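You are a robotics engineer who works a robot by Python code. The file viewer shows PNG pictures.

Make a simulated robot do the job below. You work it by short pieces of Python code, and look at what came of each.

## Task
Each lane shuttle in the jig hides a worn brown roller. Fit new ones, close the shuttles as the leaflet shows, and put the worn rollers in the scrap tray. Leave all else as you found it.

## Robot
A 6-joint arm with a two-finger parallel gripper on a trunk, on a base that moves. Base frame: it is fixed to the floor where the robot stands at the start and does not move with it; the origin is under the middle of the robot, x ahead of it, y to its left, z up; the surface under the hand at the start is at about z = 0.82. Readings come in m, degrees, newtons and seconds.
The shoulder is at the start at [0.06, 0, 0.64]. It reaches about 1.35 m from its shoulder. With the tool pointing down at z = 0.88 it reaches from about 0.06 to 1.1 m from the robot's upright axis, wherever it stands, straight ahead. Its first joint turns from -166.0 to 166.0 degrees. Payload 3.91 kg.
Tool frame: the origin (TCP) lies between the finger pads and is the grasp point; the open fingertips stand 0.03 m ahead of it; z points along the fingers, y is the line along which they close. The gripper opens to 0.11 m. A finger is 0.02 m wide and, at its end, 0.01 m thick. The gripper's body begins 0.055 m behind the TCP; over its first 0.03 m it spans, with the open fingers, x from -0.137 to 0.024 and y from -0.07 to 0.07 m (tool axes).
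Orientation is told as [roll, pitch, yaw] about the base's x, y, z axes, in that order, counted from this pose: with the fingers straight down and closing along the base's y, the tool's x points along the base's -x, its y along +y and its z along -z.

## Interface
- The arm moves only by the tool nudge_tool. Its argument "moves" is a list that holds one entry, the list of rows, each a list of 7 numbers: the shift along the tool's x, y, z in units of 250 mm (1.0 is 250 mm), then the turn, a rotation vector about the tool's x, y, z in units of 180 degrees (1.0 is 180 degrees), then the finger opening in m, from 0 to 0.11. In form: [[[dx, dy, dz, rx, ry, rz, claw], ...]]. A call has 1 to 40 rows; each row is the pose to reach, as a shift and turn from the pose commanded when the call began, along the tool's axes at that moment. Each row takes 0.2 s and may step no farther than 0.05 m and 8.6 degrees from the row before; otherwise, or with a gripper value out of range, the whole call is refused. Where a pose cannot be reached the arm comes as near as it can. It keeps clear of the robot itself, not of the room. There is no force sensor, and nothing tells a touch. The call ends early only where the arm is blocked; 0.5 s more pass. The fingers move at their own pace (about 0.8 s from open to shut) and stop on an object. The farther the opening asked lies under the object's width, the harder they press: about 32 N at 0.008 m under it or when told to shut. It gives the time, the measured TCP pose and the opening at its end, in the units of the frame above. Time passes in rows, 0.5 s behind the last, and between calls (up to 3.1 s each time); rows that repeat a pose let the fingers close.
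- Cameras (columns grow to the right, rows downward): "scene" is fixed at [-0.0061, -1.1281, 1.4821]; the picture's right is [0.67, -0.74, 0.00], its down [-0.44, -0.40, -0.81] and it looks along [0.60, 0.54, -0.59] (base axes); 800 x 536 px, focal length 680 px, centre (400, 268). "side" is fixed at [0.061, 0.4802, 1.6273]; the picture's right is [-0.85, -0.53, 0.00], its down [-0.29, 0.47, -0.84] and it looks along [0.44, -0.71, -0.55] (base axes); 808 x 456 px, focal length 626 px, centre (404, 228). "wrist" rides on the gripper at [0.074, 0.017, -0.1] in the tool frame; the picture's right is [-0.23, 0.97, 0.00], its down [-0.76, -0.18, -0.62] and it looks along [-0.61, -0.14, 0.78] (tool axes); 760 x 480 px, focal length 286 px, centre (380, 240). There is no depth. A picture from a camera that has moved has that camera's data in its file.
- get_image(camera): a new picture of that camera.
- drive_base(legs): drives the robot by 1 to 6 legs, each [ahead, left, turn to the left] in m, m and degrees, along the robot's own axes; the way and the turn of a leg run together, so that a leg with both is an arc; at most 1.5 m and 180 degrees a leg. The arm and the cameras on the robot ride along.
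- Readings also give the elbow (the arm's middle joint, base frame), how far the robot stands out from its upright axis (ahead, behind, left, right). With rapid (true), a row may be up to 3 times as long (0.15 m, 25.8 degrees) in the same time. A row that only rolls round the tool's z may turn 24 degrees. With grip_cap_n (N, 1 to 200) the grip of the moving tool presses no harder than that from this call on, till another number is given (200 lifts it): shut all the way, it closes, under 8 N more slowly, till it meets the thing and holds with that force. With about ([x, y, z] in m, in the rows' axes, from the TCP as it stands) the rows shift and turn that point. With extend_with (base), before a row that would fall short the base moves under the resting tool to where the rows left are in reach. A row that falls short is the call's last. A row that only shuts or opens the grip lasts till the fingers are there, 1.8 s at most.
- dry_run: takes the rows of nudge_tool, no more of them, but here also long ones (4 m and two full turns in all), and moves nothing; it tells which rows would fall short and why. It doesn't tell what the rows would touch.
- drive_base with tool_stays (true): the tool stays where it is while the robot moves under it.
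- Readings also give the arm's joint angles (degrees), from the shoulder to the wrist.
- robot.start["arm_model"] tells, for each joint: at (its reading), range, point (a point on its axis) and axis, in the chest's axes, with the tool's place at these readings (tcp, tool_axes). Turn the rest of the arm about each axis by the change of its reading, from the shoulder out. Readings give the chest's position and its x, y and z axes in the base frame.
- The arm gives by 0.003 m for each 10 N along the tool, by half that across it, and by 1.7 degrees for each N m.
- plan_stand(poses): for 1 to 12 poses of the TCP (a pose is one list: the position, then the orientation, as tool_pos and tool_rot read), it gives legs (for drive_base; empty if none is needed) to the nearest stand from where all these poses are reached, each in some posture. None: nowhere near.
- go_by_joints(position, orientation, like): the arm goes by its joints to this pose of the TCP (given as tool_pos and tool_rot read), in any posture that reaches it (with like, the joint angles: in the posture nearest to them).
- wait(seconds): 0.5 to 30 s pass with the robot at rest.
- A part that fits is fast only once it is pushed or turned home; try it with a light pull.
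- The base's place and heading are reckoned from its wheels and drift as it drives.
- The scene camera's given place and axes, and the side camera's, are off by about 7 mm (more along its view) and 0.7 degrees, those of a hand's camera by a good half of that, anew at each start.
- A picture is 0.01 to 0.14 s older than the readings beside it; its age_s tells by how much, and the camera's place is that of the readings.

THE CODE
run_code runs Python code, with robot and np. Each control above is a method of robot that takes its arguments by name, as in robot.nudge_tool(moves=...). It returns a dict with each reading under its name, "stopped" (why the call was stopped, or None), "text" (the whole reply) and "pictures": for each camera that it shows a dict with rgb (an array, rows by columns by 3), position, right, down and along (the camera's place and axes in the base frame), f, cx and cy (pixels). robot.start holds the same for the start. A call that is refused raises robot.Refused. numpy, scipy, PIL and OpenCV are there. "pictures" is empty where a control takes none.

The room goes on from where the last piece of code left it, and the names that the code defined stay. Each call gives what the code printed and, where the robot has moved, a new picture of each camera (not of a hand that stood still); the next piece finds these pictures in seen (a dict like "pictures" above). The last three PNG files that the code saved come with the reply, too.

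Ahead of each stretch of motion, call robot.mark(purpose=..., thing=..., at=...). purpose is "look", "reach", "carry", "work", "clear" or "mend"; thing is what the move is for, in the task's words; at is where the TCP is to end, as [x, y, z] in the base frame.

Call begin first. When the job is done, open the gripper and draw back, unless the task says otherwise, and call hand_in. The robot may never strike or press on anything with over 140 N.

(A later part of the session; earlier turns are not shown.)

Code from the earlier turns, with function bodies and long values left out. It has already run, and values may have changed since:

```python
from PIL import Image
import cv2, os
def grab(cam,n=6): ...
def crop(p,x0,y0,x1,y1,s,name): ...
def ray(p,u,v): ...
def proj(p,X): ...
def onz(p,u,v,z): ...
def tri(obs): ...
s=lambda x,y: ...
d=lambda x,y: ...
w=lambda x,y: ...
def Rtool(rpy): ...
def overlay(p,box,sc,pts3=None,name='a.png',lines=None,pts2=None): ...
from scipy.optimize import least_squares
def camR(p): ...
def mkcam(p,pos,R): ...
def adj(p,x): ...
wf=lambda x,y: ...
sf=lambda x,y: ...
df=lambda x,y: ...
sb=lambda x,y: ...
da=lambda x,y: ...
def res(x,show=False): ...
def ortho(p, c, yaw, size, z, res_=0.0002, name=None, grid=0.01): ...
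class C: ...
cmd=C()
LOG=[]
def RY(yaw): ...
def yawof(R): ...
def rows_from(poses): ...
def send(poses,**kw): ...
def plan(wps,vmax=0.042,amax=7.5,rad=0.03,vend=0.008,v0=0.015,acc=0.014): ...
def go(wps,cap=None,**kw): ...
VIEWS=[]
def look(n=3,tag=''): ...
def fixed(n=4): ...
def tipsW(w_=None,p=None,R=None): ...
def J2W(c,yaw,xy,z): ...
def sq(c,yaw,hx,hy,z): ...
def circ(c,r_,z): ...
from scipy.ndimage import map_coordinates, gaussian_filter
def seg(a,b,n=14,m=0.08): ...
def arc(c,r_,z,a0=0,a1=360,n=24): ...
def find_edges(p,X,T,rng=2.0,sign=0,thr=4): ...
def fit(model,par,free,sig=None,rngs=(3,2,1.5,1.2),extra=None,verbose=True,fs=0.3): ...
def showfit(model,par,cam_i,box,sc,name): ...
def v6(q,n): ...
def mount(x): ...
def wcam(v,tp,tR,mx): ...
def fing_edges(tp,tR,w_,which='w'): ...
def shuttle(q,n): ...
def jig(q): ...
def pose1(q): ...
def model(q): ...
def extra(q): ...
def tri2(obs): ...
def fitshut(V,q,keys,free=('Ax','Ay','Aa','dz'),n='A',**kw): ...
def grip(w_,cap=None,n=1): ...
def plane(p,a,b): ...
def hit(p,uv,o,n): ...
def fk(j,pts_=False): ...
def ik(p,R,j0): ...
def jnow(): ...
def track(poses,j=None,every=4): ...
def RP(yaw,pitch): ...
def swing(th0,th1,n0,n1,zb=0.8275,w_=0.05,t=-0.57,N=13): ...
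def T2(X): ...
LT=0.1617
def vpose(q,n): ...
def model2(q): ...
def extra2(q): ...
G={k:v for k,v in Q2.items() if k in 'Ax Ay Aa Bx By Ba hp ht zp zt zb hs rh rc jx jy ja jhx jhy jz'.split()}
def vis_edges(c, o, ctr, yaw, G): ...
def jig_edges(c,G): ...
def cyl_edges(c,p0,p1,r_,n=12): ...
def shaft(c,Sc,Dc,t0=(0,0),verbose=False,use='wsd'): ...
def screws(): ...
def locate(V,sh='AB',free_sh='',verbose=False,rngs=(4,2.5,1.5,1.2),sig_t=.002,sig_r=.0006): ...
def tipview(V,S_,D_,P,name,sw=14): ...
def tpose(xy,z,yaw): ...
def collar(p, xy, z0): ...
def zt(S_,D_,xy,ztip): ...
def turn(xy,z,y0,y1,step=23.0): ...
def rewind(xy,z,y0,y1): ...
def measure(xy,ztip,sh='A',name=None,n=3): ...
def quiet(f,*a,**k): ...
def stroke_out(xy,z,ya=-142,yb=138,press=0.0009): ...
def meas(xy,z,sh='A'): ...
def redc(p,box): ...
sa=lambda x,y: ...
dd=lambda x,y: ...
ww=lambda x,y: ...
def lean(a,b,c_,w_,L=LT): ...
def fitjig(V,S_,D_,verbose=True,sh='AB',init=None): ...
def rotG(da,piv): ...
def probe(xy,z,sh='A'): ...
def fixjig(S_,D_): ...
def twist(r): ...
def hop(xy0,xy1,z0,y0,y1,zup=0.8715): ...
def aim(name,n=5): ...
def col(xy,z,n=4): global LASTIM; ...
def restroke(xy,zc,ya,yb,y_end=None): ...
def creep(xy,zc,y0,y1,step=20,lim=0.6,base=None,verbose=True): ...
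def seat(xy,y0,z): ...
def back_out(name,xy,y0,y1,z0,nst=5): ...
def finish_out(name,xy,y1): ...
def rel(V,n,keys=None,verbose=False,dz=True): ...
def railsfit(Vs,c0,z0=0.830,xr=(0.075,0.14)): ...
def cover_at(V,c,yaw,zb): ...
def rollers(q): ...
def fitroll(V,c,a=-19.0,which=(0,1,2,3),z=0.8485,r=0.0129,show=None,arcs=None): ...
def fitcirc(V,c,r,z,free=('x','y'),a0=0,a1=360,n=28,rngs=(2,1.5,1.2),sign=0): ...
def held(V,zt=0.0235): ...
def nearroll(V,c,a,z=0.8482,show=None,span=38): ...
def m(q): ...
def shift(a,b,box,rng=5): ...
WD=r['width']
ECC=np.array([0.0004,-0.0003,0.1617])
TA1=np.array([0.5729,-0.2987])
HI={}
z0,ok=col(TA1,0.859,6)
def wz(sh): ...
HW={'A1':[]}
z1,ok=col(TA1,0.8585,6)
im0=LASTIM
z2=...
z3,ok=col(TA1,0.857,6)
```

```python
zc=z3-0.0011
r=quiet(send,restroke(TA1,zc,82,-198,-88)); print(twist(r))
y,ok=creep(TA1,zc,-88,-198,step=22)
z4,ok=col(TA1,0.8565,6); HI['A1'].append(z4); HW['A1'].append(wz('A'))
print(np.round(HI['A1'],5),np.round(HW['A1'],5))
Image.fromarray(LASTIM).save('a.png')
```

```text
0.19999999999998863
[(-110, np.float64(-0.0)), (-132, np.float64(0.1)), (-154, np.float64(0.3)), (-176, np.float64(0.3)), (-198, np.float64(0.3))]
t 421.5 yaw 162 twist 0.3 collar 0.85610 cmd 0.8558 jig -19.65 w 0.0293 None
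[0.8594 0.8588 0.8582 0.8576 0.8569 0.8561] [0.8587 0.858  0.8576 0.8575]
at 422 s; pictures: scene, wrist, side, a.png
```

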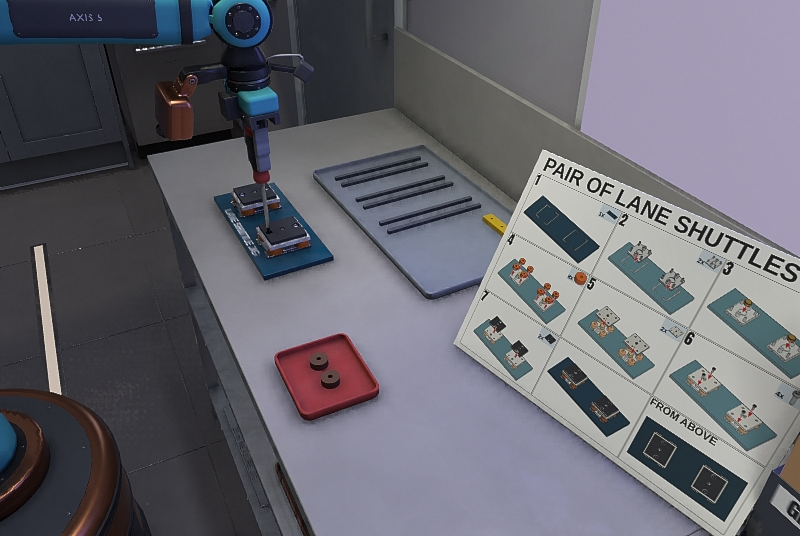

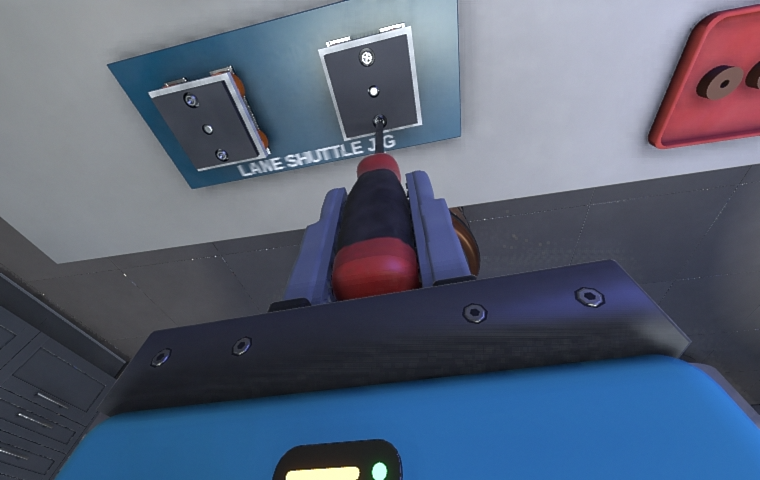

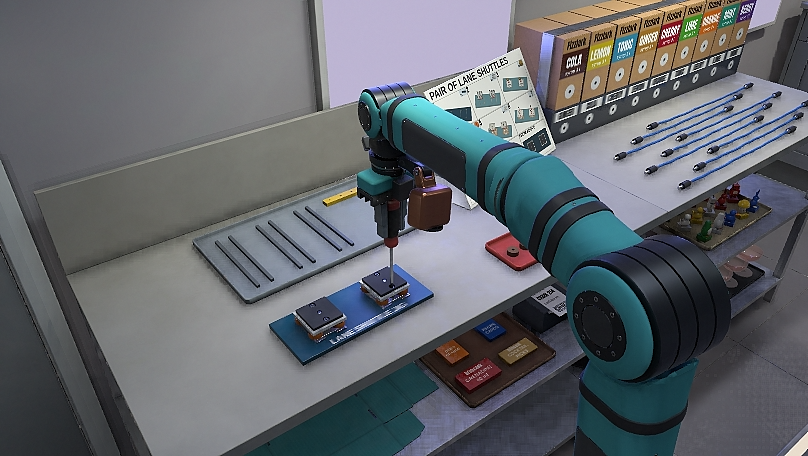

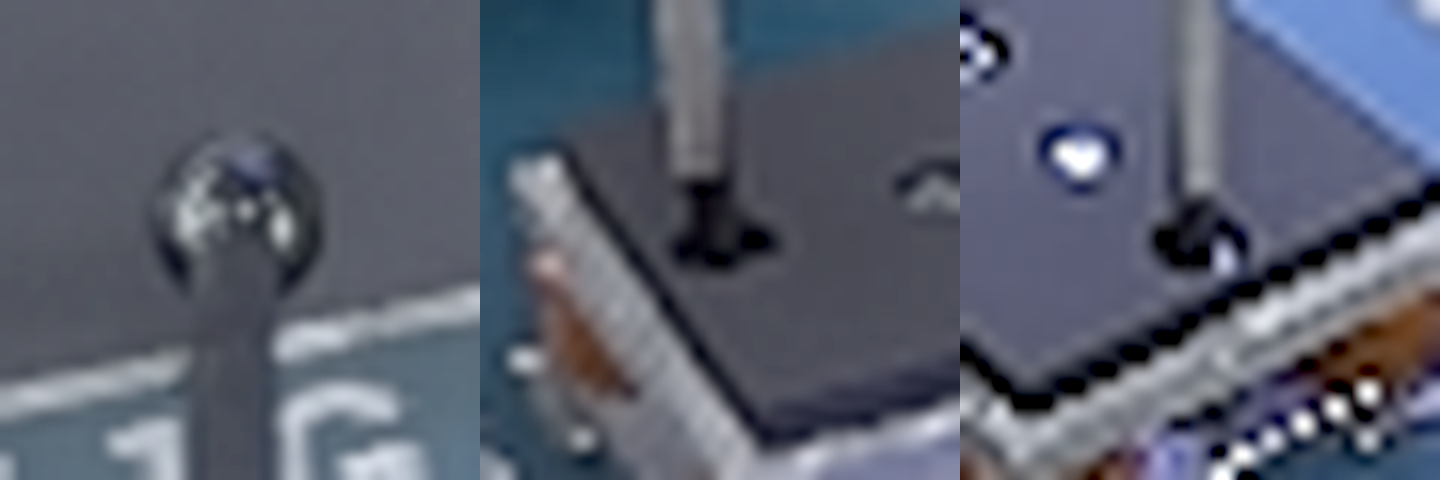

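```python
for V in VIEWS[-5:]:
    c,o=locate(V,free_sh='A'); print('   tip',(c['ap']+c['aR']@ECC).round(5))
V=look(6); S_,D_=fixed(6); c,o=locate(V,free_sh='A'); tip,so=shaft(c,S_,D_,ECC[:2]); print(zt(S_,D_,tip[:2],tip[2])-[0.0983,0.0970], zt(S_,D_,TA1,tip[2])-[0.0983,0.0970])
ims=[np.array(Image.fromarray(v['rgb'][10:260,300:450]).resize((480,800),Image.LANCZOS)) for v in (VIEWS[-5],VIEWS[-3],VIEWS[-1])]
Image.fromarray(np.hstack(ims)).save('a.png')
q=proj(S_,np.array([0.5945,-0.3062,0.85])); crop(S_,int(q[0]-50),int(q[1]-40),int(q[0]+50),int(q[1]+35),10,'b.png')
q=proj(D_,np.array([0.5945,-0.3062,0.85])); crop(D_,int(q[0]-45),int(q[1]-35),int(q[0]+45),int(q[1]+30),11,'c.png')
for L in LOG[-9:]: print(L['r']['clock'],((np.array(L['r']['tool_pos'])-L['p'])*1e3).round(1),L['r']['tool_rot'],L['r']['joint angles'])
```

```text
located: tool-cmd mm [-1.04  0.79  1.37] deg [0.02 0.01 0.11] n 128 {'A': [0.5948, -0.3056, -18.6276]}
   tip [ 0.5718 -0.2979  0.8596]
located: tool-cmd mm [-0.1   0.89  0.78] deg [-0.05  0.04  0.16] n 268 {'A': [0.5952, -0.3057, -18.6286]}
   tip [ 0.5727 -0.2979  0.8587]
located: tool-cmd mm [0.01 1.17 0.78] deg [-0.06  0.02  0.05] n 266 {'A': [0.5955, -0.3056, -18.7629]}
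   tip [ 0.5729 -0.2977  0.858 ]
located: tool-cmd mm [0.08 1.1  1.03] deg [-0.07  0.01  0.19] n 269 {'A': [0.5954, -0.3058, -18.8376]}
   tip [ 0.5729 -0.2978  0.8576]
located: tool-cmd mm [0.22 1.   1.65] deg [ 0.03 -0.02  0.38] n 270 {'A': [0.5957, -0.3058, -19.1785]}
   tip [ 0.5732 -0.2976  0.8575]
cam given in cmd tool frame [ 0.0724  0.0168 -0.1019] [ 0.22  0.05 -0.23]
located: tool-cmd mm [0.21 0.98 1.65] deg [ 0.03 -0.02  0.38] n 271 {'A': [0.5957, -0.3058, -19.1708]}
shaft in tool mm -0.05 -0.23 r [np.float64(2.99), np.float64(3.14), np.float64(2.59)] tip [ 0.5727 -0.2976  0.8575]
[0.8564 0.8562] [0.8569 0.8555]
397.8 [0.4 0.6 2.7] [0.1, 0.0, 162.1] [30.2, -0.5, 0.0, 95.8, -0.1, 84.7, 167.8]
405.3 [-1.2  1.7  2.2] [0.1, 0.1, 162.0] [30.2, -0.6, 0.0, 95.9, -0.1, 84.5, 167.9]
412.0 [-0.1  0.3  2.4] [0.1, 0.1, 162.1] [30.2, -0.6, 0.0, 96.0, -0.1, 84.5, 167.7]
417.5 [ 0.7 -0.2  2.6] [-0.2, 0.4, -87.8] [30.3, -0.3, 0.0, 95.8, 0.2, 84.7, 57.5]
418.4 [0.9 0.4 2.5] [-0.2, 0.0, -110.0] [30.2, -0.4, 0.0, 95.8, 0.0, 84.6, 79.9]
419.1 [-0.4  0.6  3.2] [-0.2, 0.2, -131.9] [30.4, -0.5, 0.0, 95.9, 0.4, 84.5, 101.6]
420.0 [-0.7  0.9  3.1] [-0.1, 0.3, -153.7] [30.4, -0.6, 0.0, 96.1, 0.3, 84.3, 123.4]
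420.7 [0.2 0.5 3.1] [-0.3, 0.0, -175.7] [30.3, -0.5, 0.0, 95.9, 0.2, 84.6, 145.4]
421.5 [-0.2  0.8  3. ] [-0.1, 0.0, 162.3] [30.3, -0.6, 0.0, 96.1, 0.2, 84.4, 167.5]
at 422 s; pictures: a.png, b.png, c.png
```

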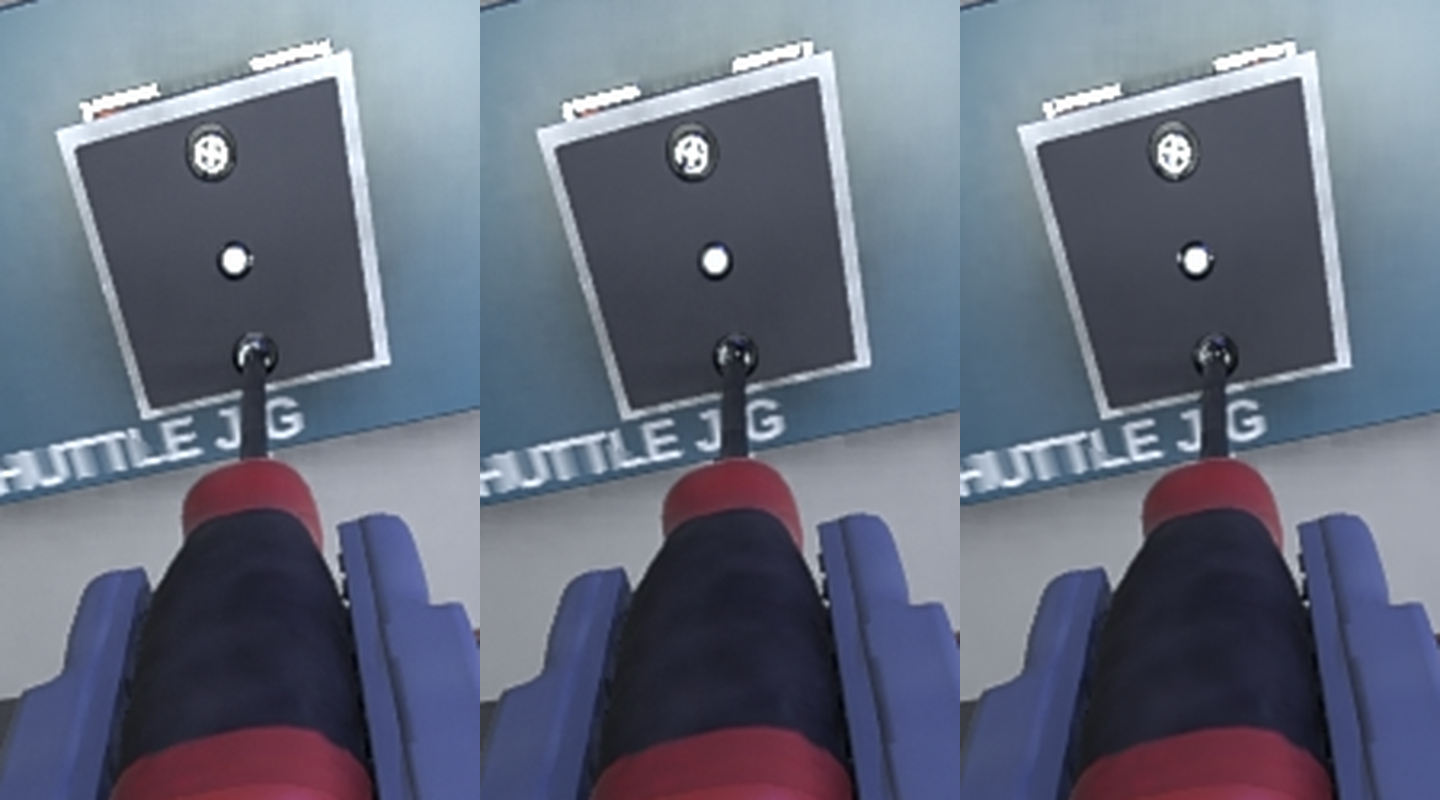

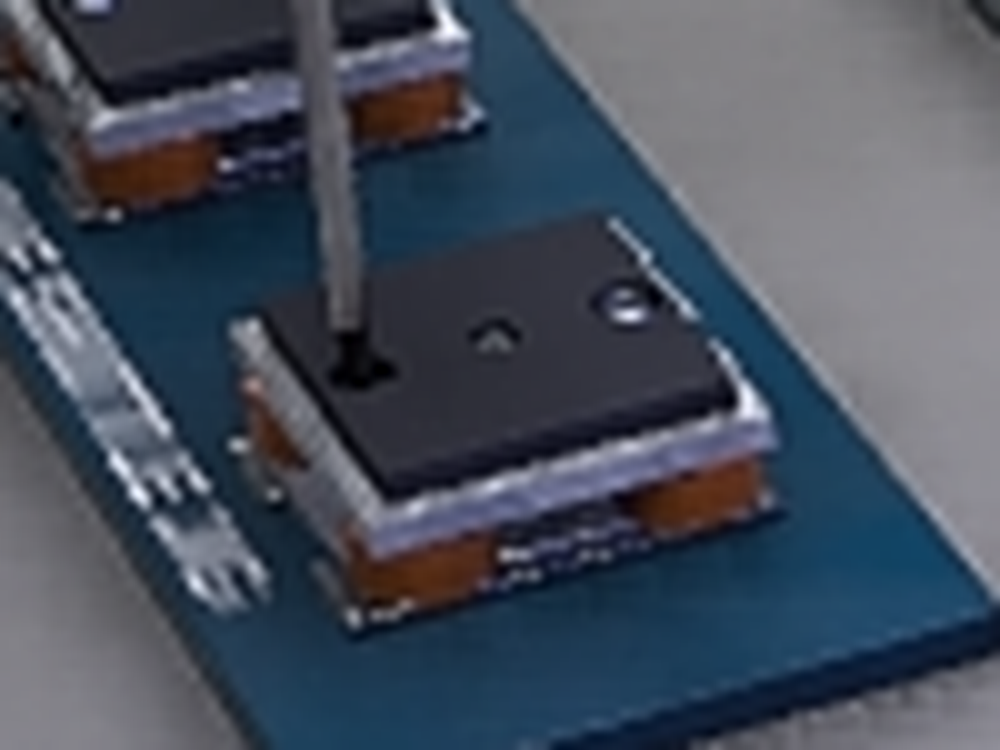

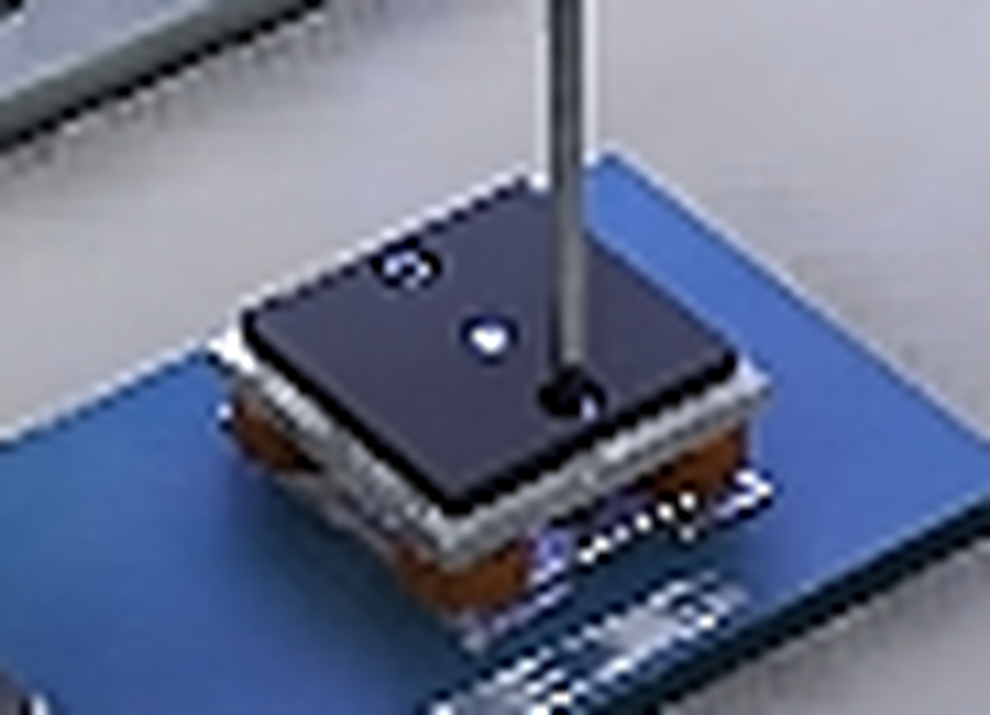

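```python
zc=0.8555
def rebite(xy,zc,yb,ya):
    s=np.sign(yb-ya)
    return [tpose(xy,zc+0.005,yb),tpose(xy,zc+0.0095,yb-2*s)]+rewind(xy,zc+0.0095,yb-2*s,ya)+[tpose(xy,zc+0.004,ya),tpose(xy,zc,ya)]
r=quiet(send,rebite(TA1,zc,-198,82)+[tpose(TA1,zc,72)]); print(twist(r))
y,ok=creep(TA1,zc,72,-198,step=19.5)
z5,ok=col(TA1,0.8565,6); HI['A1'].append(z5); HW['A1'].append(wz('A'))
c,o=locate(VIEWS[-1],free_sh='A')
print(np.round(HI['A1'],5),np.round(HW['A1'],5))
Image.fromarray(LASTIM).save('a.png')
```

```text
0.19999999999998863
[(53, np.float64(0.2)), (33, np.float64(0.4)), (14, np.float64(0.3)), (-5, np.float64(0.3)), (-24, np.float64(-0.1)), (-44, np.float64(0.2)), (-63, np.float64(-0.1)), (-82, np.float64(0.2)), (-102, np.float64(0.4)), (-121, np.float64(0.1)), (-140, np.float64(0.2)), (-159, np.float64(0.3)), (-179, np.float64(0.4)), (-198, np.float64(-0.0))]
t 436.4 yaw 162 twist -0.0 collar 0.85595 cmd 0.8555 jig -19.64 w 0.0293 None
located: tool-cmd mm [0.18 1.07 1.39] deg [0.01 0.02 0.16] n 271 {'A': [0.5955, -0.3059, -19.2854]}
[0.8594 0.8588 0.8582 0.8576 0.8569 0.8561 0.8559] [0.8587 0.858  0.8576 0.8575 0.8569]
at 436 s; pictures: scene, wrist, side, a.png
```

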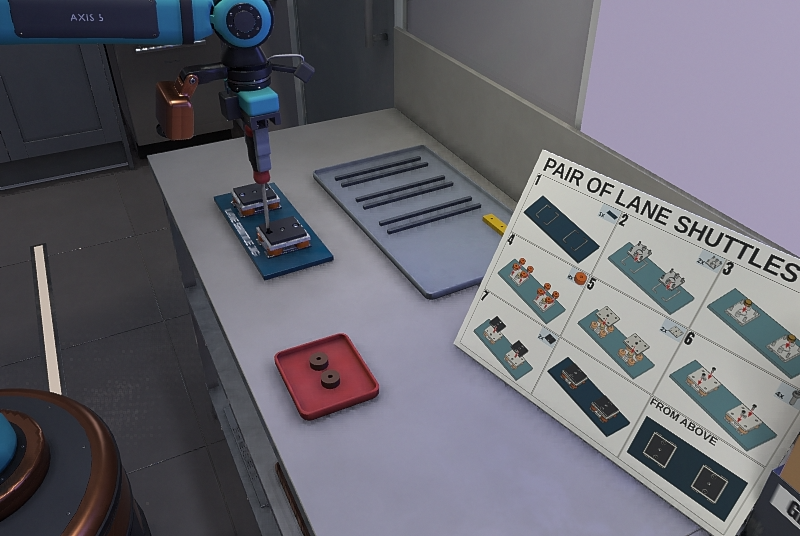

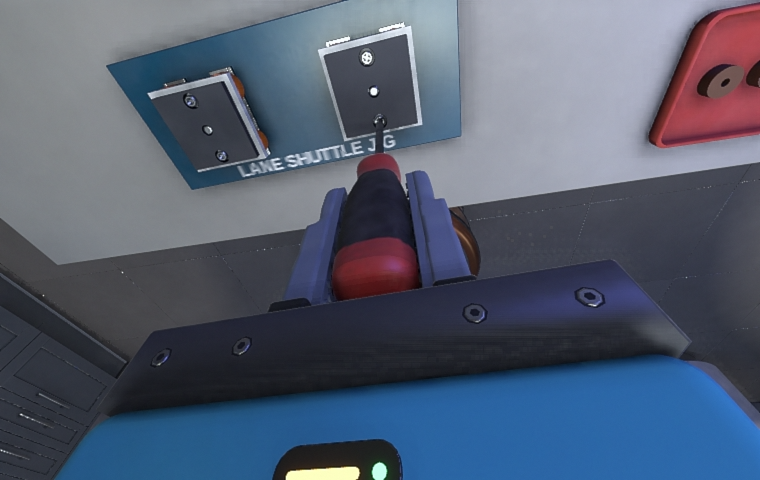

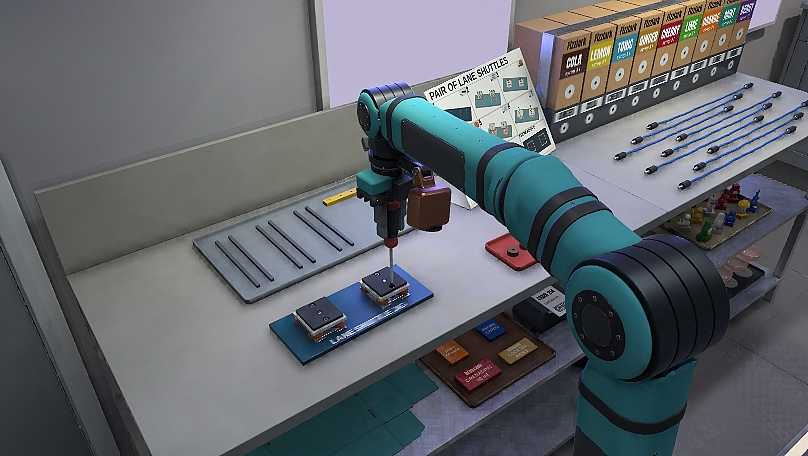

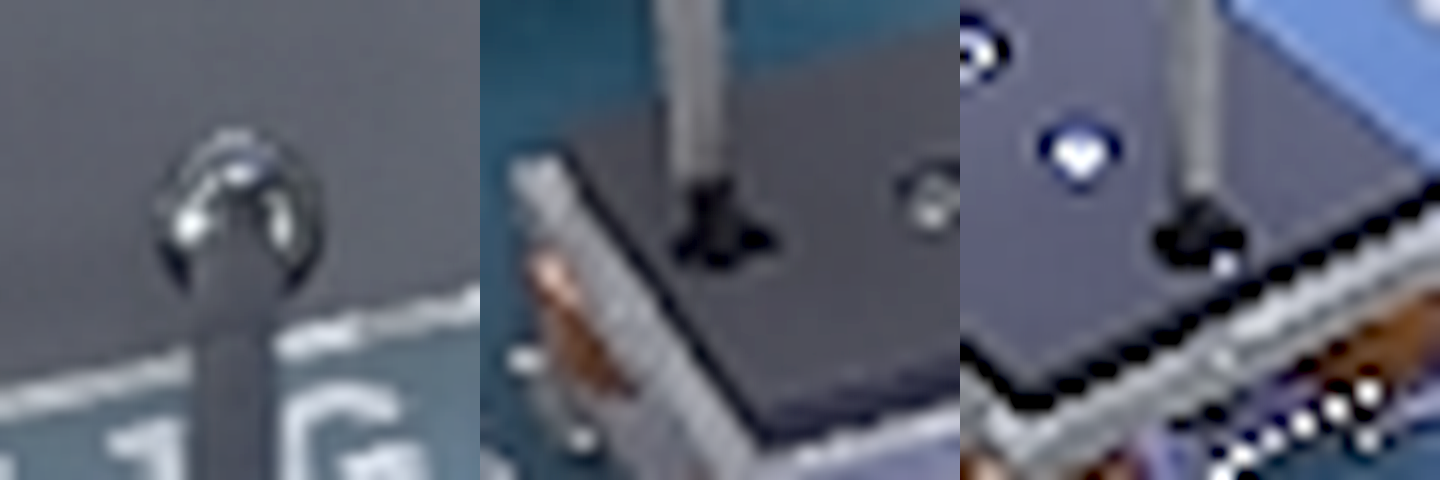

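```python
FX={}
FX['A1_5']=fixed(8)+(VIEWS[-1],)
zc=0.8548
r=quiet(send,rebite(TA1,zc,-198,-8)+[tpose(TA1,zc,-18)]); print(twist(r))
y,ok=creep(TA1,zc,-18,-198,step=18)
z6,ok=col(TA1,0.8565,6); HI['A1'].append(z6); HW['A1'].append(wz('A'))
c,o=locate(VIEWS[-1],free_sh='A')
FX['A1_6']=fixed(8)+(VIEWS[-1],)
def subshift(a,b,box):
    x0,y0,x1,y1=box; g=lambda p:p['rgb'].astype(np.float32).mean(2)
    A=cv2.GaussianBlur(g(a),(0,0),0.8); B=cv2.GaussianBlur(g(b),(0,0),0.8)
    yy,xx=np.mgrid[y0:y1,x0:x1]
    f=lambda d:(map_coordinates(B,[yy+d[1],xx+d[0]],order=3)*d[2]+d[3]-A[y0:y1,x0:x1]).ravel()
    return least_squares(f,[0,0,1,0],loss='soft_l1',f_scale=4).x[:2]
def dmove(k0,k1,xy):
    A=[];b=[]
    for i,h in((0,(14,34)),(1,(13,30))):
        c=FX[k0][i]; P=np.r_[xy,0.856+0.135]; u,v=proj(c,P).astype(int)
        d=subshift(c,FX[k1][i],(u-h[0],v-h[1],u+h[0],v+h[1]))
        J=np.array([(proj(c,P+1e-3*e)-proj(c,P)) for e in np.eye(3)]).T; A.append(J); b.append(d)
    x=np.linalg.lstsq(np.vstack(A),np.concatenate(b),rcond=None)[0]; print('handle moved mm',x.round(2),'res px',(np.vstack(A)@x-np.concatenate(b)).round(3)); return x
if y==-198: dmove('A1_5','A1_6',TA1)
Image.fromarray(LASTIM).save('a.png')
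```

```text
0.09999999999999432
[(-36, np.float64(0.1)), (-54, np.float64(0.0)), (-72, np.float64(0.2)), (-90, np.float64(0.2)), (-108, np.float64(0.2)), (-126, np.float64(0.2)), (-144, np.float64(0.3)), (-162, np.float64(0.1)), (-180, np.float64(0.4)), (-198, np.float64(0.5))]
t 447.9 yaw 162 twist 0.5 collar 0.85575 cmd 0.8548 jig -19.63 w 0.0293 None
located: tool-cmd mm [-0.21  0.6   2.05] deg [0.08 0.01 0.57] n 272 {'A': [0.5951, -0.3066, -20.2425]}
handle moved mm [-0.29 -0.26  0.04] res px [-0.011  0.017 -0.013 -0.02 ]
at 448 s; pictures: scene, wrist, side, a.png
```

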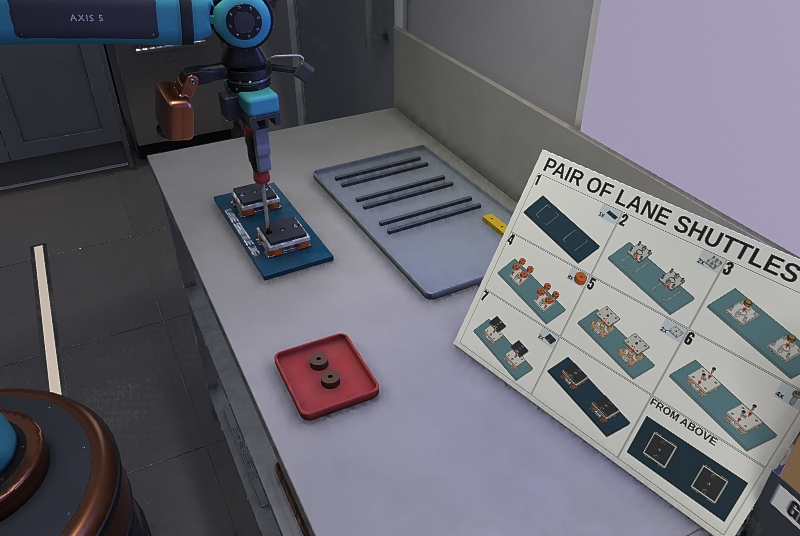

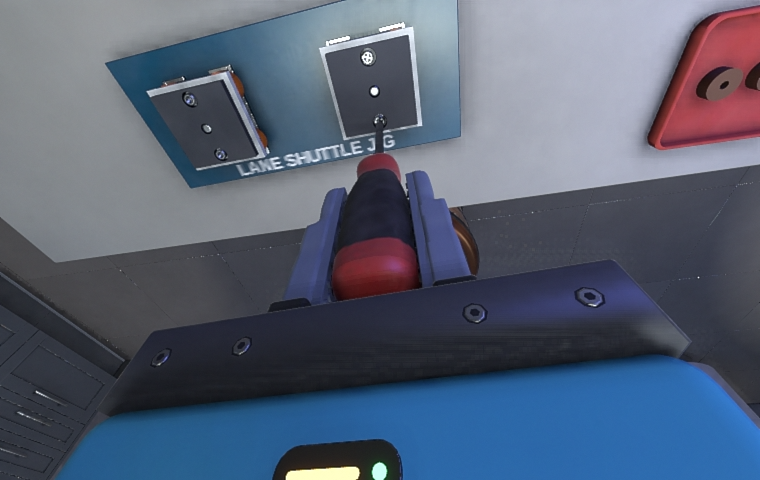

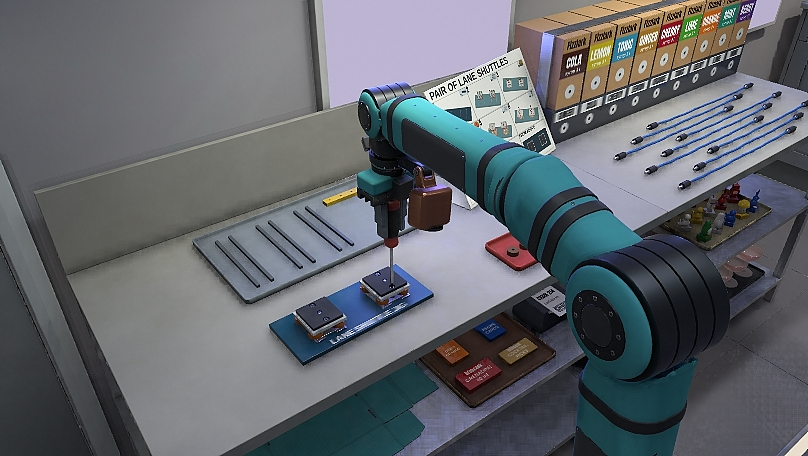

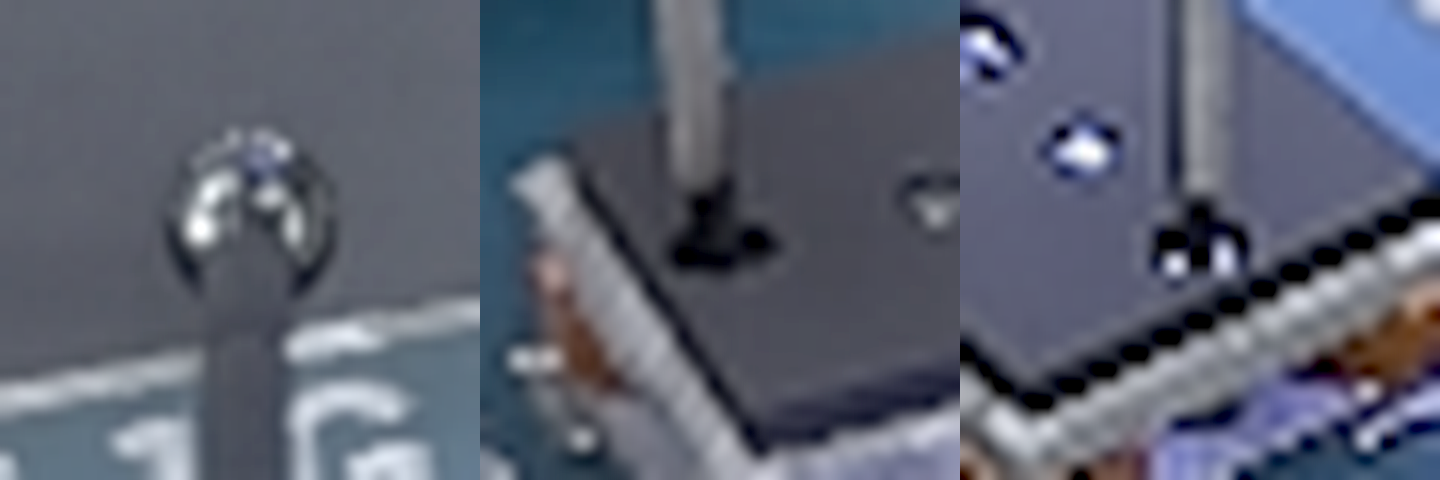

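```python
zc=0.8541
r=quiet(send,[tpose(TA1,0.8555,-194),tpose(TA1,0.861,-194),tpose(TA1,0.8665,-192)])
V=quiet(look,5); Vc0=V; S_,D_=fixed(5); im0=tipview(V,S_,D_,[*TA1,0.861],None)
r=quiet(send,rewind(TA1,0.8665,-192,-98)+[tpose(TA1,0.860,-98),tpose(TA1,0.856,-98),tpose(TA1,zc,-98)])
def step(xy,zc,y,sh):
    r=quiet(send,[tpose(xy,zc,y)]) if y is not None else LOG[-1]['r']
    V=quiet(look,2); c,o=quiet(locate,V,free_sh=sh); S_,D_=fixed(2)
    tw=np.degrees(o['t5']); z=(c['ap']+c['aR']@ECC)[2]; zcol=float(np.mean(zt(S_,D_,xy,0.856)-[0.0983,0.0970]))
    print('yaw %.0f read twist %.1f cam twist %.2f z %.5f collar %.5f readz %.1f shuttle %.2f jig %.2f w %.4f'%(yawof(cmd.R)[2],twist(r),tw,z,zcol,(r['tool_pos'][2]-cmd.p[2])*1e3,o[sh+'a'],fixjig(S_,D_)['ja'],r['width']))
    return twist(r),r
step(TA1,zc,None,'A')
for y in np.arange(-110,-199,-11):
    tw,r=step(TA1,zc,y,'A')
    if tw>0.85 or abs(r['width']-WD)>0.0005: break
Image.fromarray(im0).save('a.png')
```

```text
yaw -98 read twist -0.2 cam twist -0.21 z 0.85687 collar 0.85610 readz 3.1 shuttle -19.83 jig -19.64 w 0.0293
yaw -110 read twist 0.2 cam twist 0.42 z 0.85663 collar 0.85615 readz 3.1 shuttle -19.92 jig -19.63 w 0.0293
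yaw -121 read twist 0.5 cam twist 0.49 z 0.85579 collar 0.85600 readz 3.1 shuttle -20.11 jig -19.63 w 0.0293
yaw -132 read twist 0.6 cam twist 0.12 z 0.85653 collar 0.85590 readz 3.1 shuttle -20.67 jig -19.63 w 0.0293
yaw -143 read twist 0.5 cam twist 0.28 z 0.85671 collar 0.85595 readz 3.1 shuttle -20.52 jig -19.64 w 0.0293
yaw -154 read twist 0.5 cam twist 0.54 z 0.85650 collar 0.85565 readz 3.1 shuttle -20.41 jig -19.62 w 0.0293
yaw -165 read twist 0.5 cam twist 0.60 z 0.85659 collar 0.85565 readz 3.5 shuttle -20.45 jig -19.62 w 0.0293
yaw -176 read twist 0.5 cam twist 0.55 z 0.85659 collar 0.85585 readz 3.5 shuttle -20.59 jig -19.62 w 0.0293
yaw 173 read twist 1.1 cam twist 1.15 z 0.85680 collar 0.85605 readz 3.0 shuttle -20.96 jig -19.61 w 0.0292
at 457 s; pictures: scene, wrist, side, a.png
```

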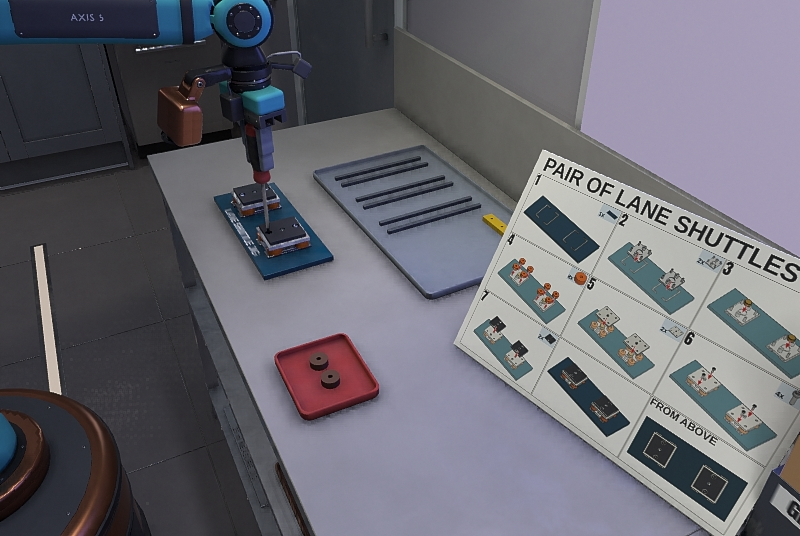

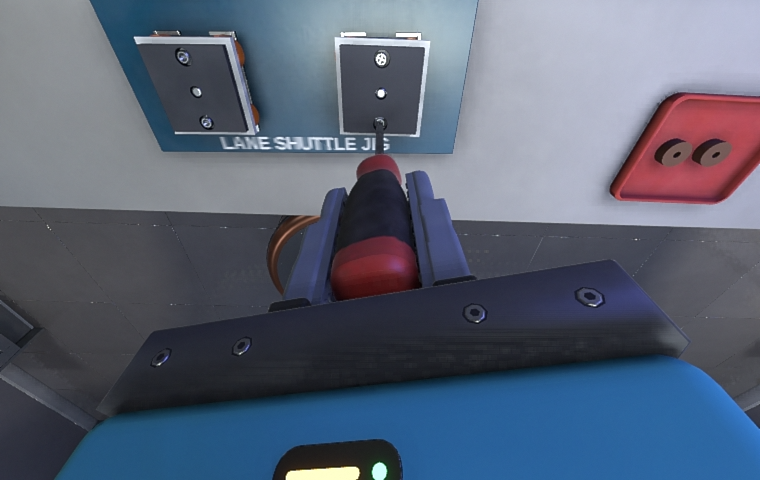

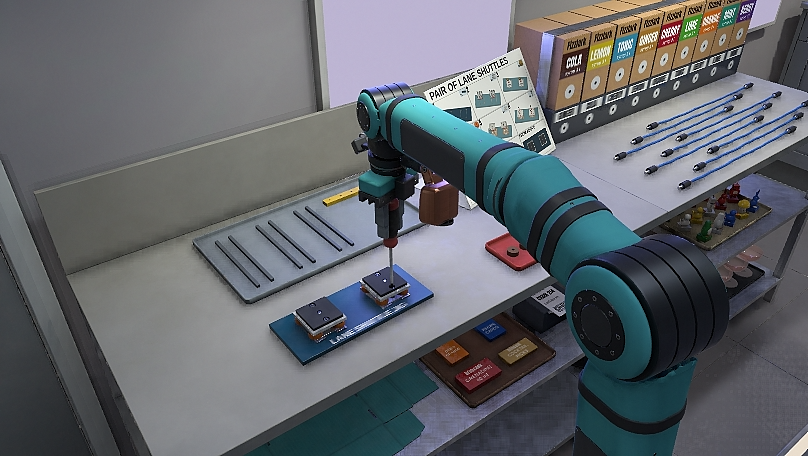

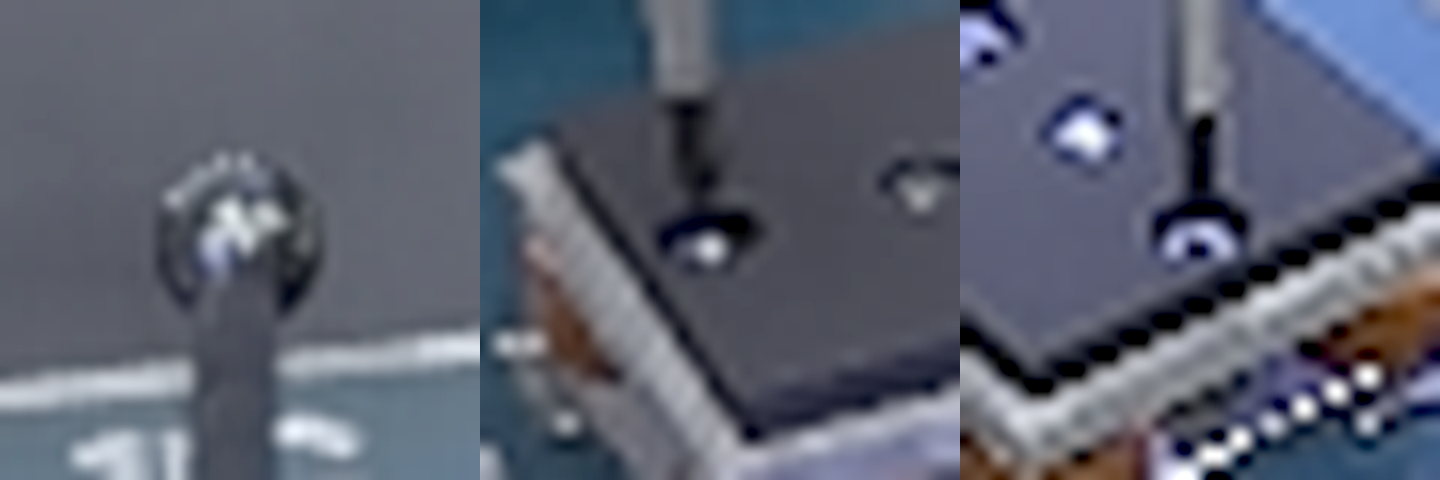

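```python
FX['A1_7']=fixed(6)+(VIEWS[-1],)
tw,r=step(TA1,zc,-192,'A')
V=VIEWS[-1]
ims=[np.array(Image.fromarray(v['rgb'][10:310,300:460]).resize((480,900),Image.LANCZOS)) for v in (VIEWS[-3],VIEWS[-2],VIEWS[-1])]
Image.fromarray(np.hstack(ims)).save('a.png')
```

```text
yaw 168 read twist 1.3 cam twist 1.39 z 0.85624 collar 0.85575 readz 3.3 shuttle -20.99 jig -19.61 w 0.0291
at 458 s; pictures: scene, wrist, side, a.png
```

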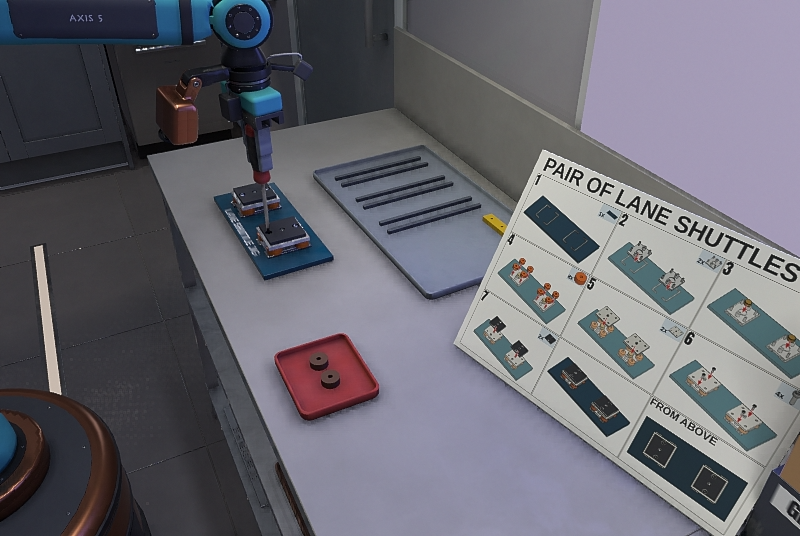

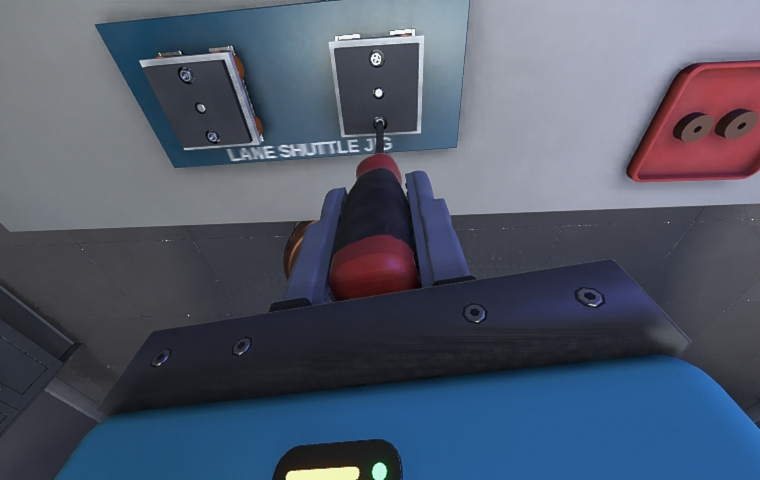

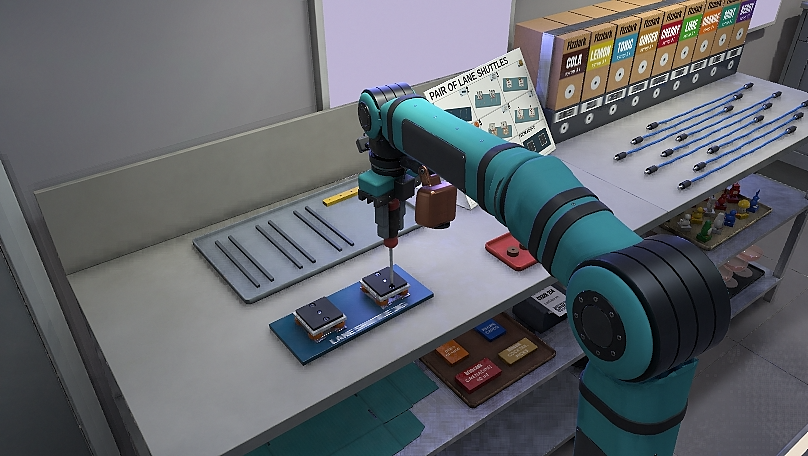

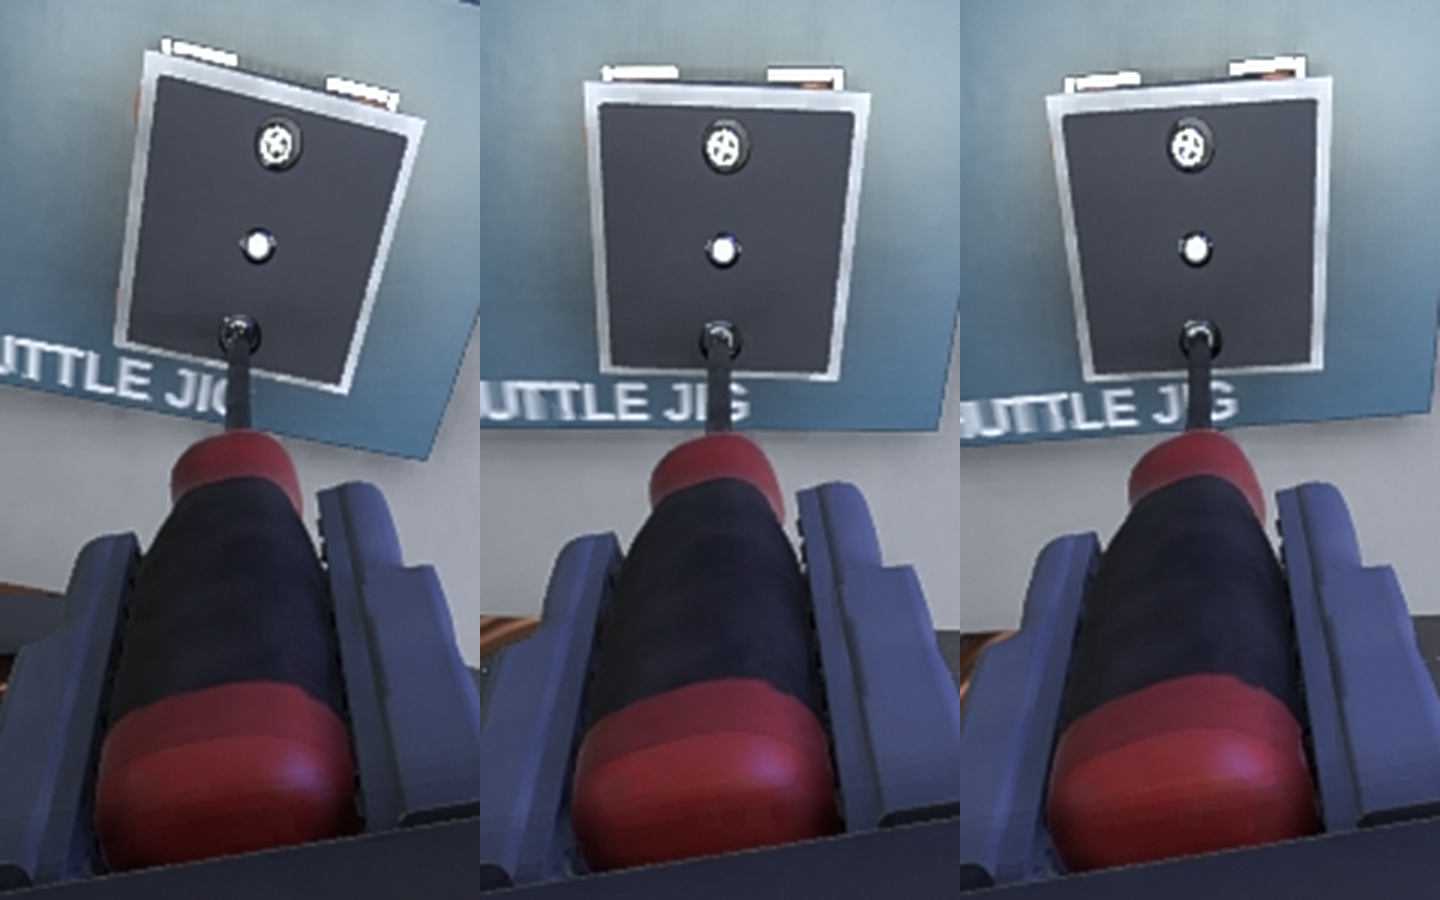

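```python
c,o=quiet(locate,VIEWS[-1],free_sh='A'); G.update({k:o[k] for k in('Ax','Ay','Aa')})
TA2=screws()['A2']+np.array([0.0003,-0.0003]); print(TA2)
robot.mark(purpose='work',thing='rear screw of the right shuttle, screw home',at=[*TA2,0.856+LT])
ps=[tpose(TA1,0.8545,-184),tpose(TA1,0.8560,-180)]+hop(TA1,TA2,0.8560,-180,138,zup=0.8715)
r=send(ps)
T2,so,V=aim('A2'); print(T2,{k:round(float(G[k]),4) for k in G if k[0] in 'ABj'})
```

```text
[ 0.6173 -0.3145]
t 462.6 cmd [ 0.6168 -0.3145  1.0332] [  0.   0. 138.] err mm [0.6 1.4 0.6] rot [-0.1, 0.2, 138.0] w 0.0291 stopped None
located: tool-cmd mm [0.84 0.98 0.71] deg [ 0.06 -0.03 -0.09] n 155 {'A': [0.595, -0.3066, -20.1588]}
shaft in tool mm -1.51 -0.3 r [np.float64(3.12), np.float64(3.04), np.float64(3.07)] tip [ 0.6168 -0.3121  0.8722]
A2 screw [ 0.617  -0.3145] tip-screw mm [-0.19  2.37] tip-cmd [-0.5   2.43] collar [0.8712 0.8718] cmd z 0.8715
[ 0.6175 -0.3169] {'Ax': 0.5949, 'Ay': -0.3063, 'Aa': -20.2218, 'Bx': 0.645, 'By': -0.1663, 'Ba': -19.8737, 'jx': 0.6191, 'jy': -0.2357, 'ja': -19.6359, 'jhx': 0.0609, 'jhy': 0.148, 'jz': 0.8315}
at 463 s; pictures: scene, wrist, side, a.png
```

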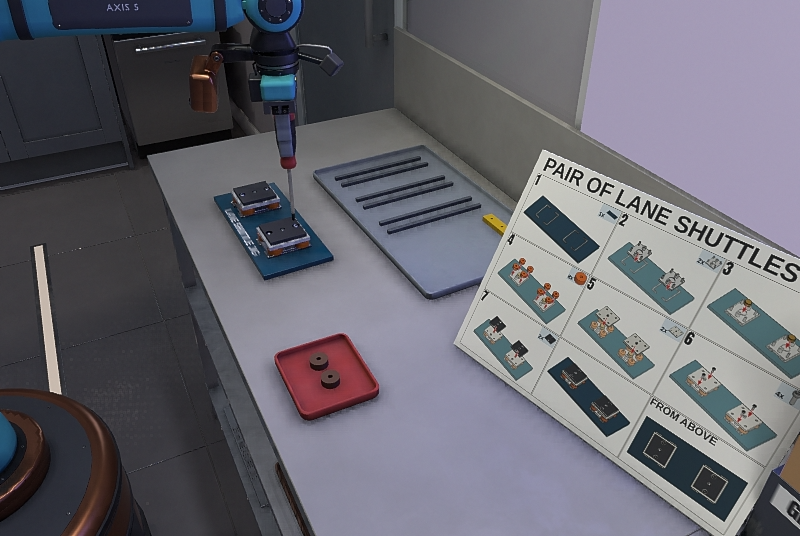

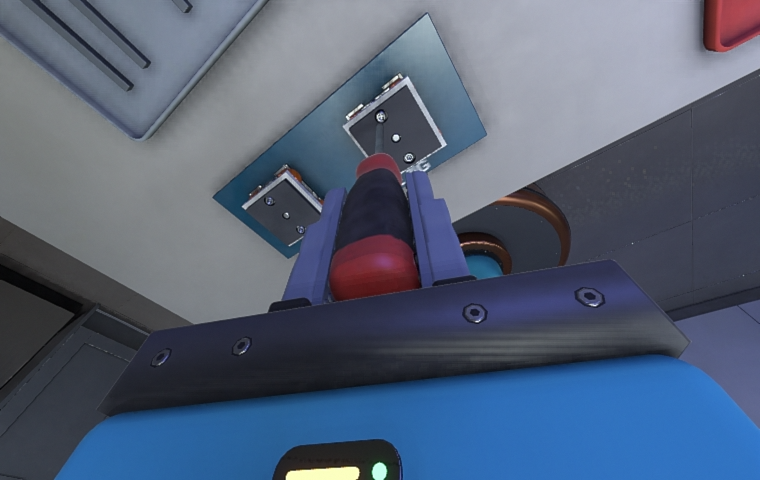

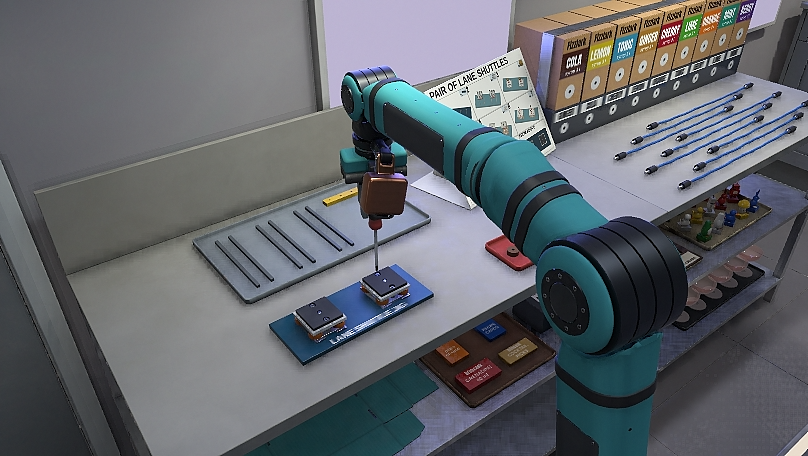

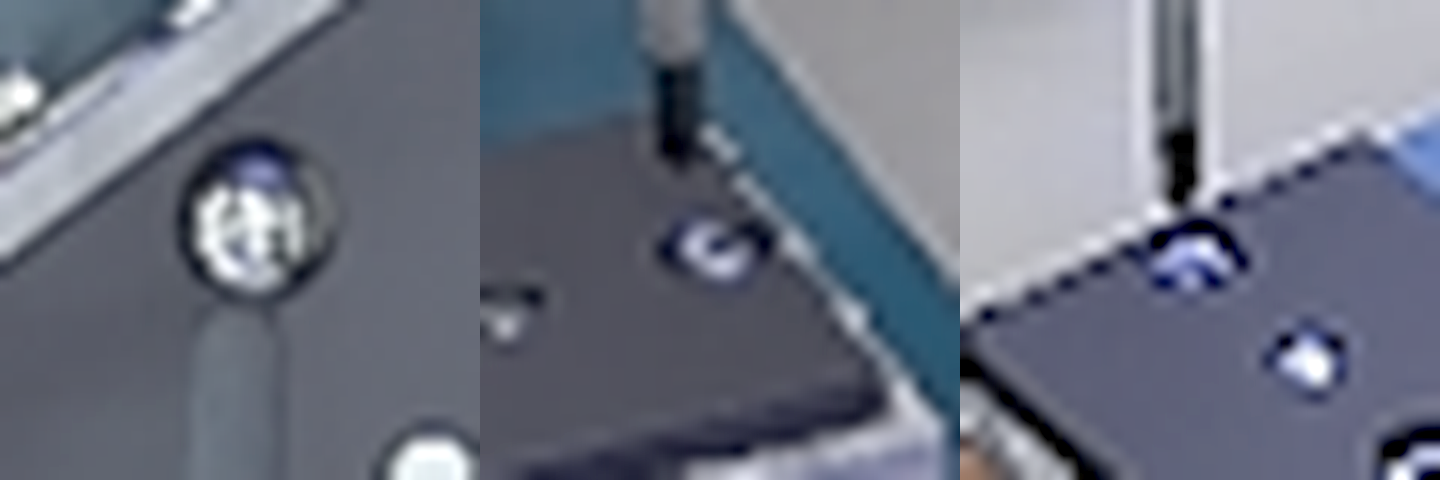

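```python
Va=[v for v in VIEWS if v.get('tag')=='driver held 2'][-1]
V=look(6); S_,D_=fixed(8)
ims=[np.array(Image.fromarray((255*(v['rgb'][100:320,310:450]/255.)**0.6).astype(np.uint8)).resize((490,770),Image.LANCZOS)) for v in (Va,Vc0,V)]
Image.fromarray(np.hstack(ims)).save('a.png')
for box in((366,158,394,175),(350,228,405,262)):
    print(box,shift(Vc0,V,box))
c,o=locate(V,free_sh='A')
for use in('wsd','sd','w'):
    tip,so=shaft(c,S_,D_,(-0.001,-0.0003),use=use)
tip,so=shaft(c,S_,D_,(-0.001,-0.0003))
u,v=proj(S_,tip).astype(int); showfit(so['_m'],so,S_,(u-20,v-60,u+20,v+15),12,'b.png')
u,v=proj(D_,tip).astype(int); showfit(so['_m'],so,D_,(u-20,v-60,u+20,v+15),12,'c.png')
```

```text
cam given in cmd tool frame [ 0.0728  0.0162 -0.1009] [0.27 0.02 0.1 ]
(366, 158, 394, 175) (array([-0.5  ,  0.125]), 0.944)
(350, 228, 405, 262) (array([-4.75, -2.  ]), 0.962)
located: tool-cmd mm [0.84 0.92 0.71] deg [ 0.07 -0.02 -0.08] n 153 {'A': [0.595, -0.3066, -20.1446]}
shaft in tool mm -1.52 -0.3 r [np.float64(3.13), np.float64(3.03), np.float64(3.06)] tip [ 0.6168 -0.3121  0.8722]
shaft in tool mm -1.54 -0.58 r [np.float64(3.0), np.float64(3.04), np.float64(3.06)] tip [ 0.617  -0.3119  0.8722]
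shaft in tool mm -0.64 -0.01 r [np.float64(3.1), np.float64(3.0), np.float64(3.0)] tip [ 0.6173 -0.3129  0.8722]
shaft in tool mm -1.52 -0.3 r [np.float64(3.13), np.float64(3.03), np.float64(3.06)] tip [ 0.6168 -0.3121  0.8722]
at 463 s; pictures: a.png, b.png, c.png
```

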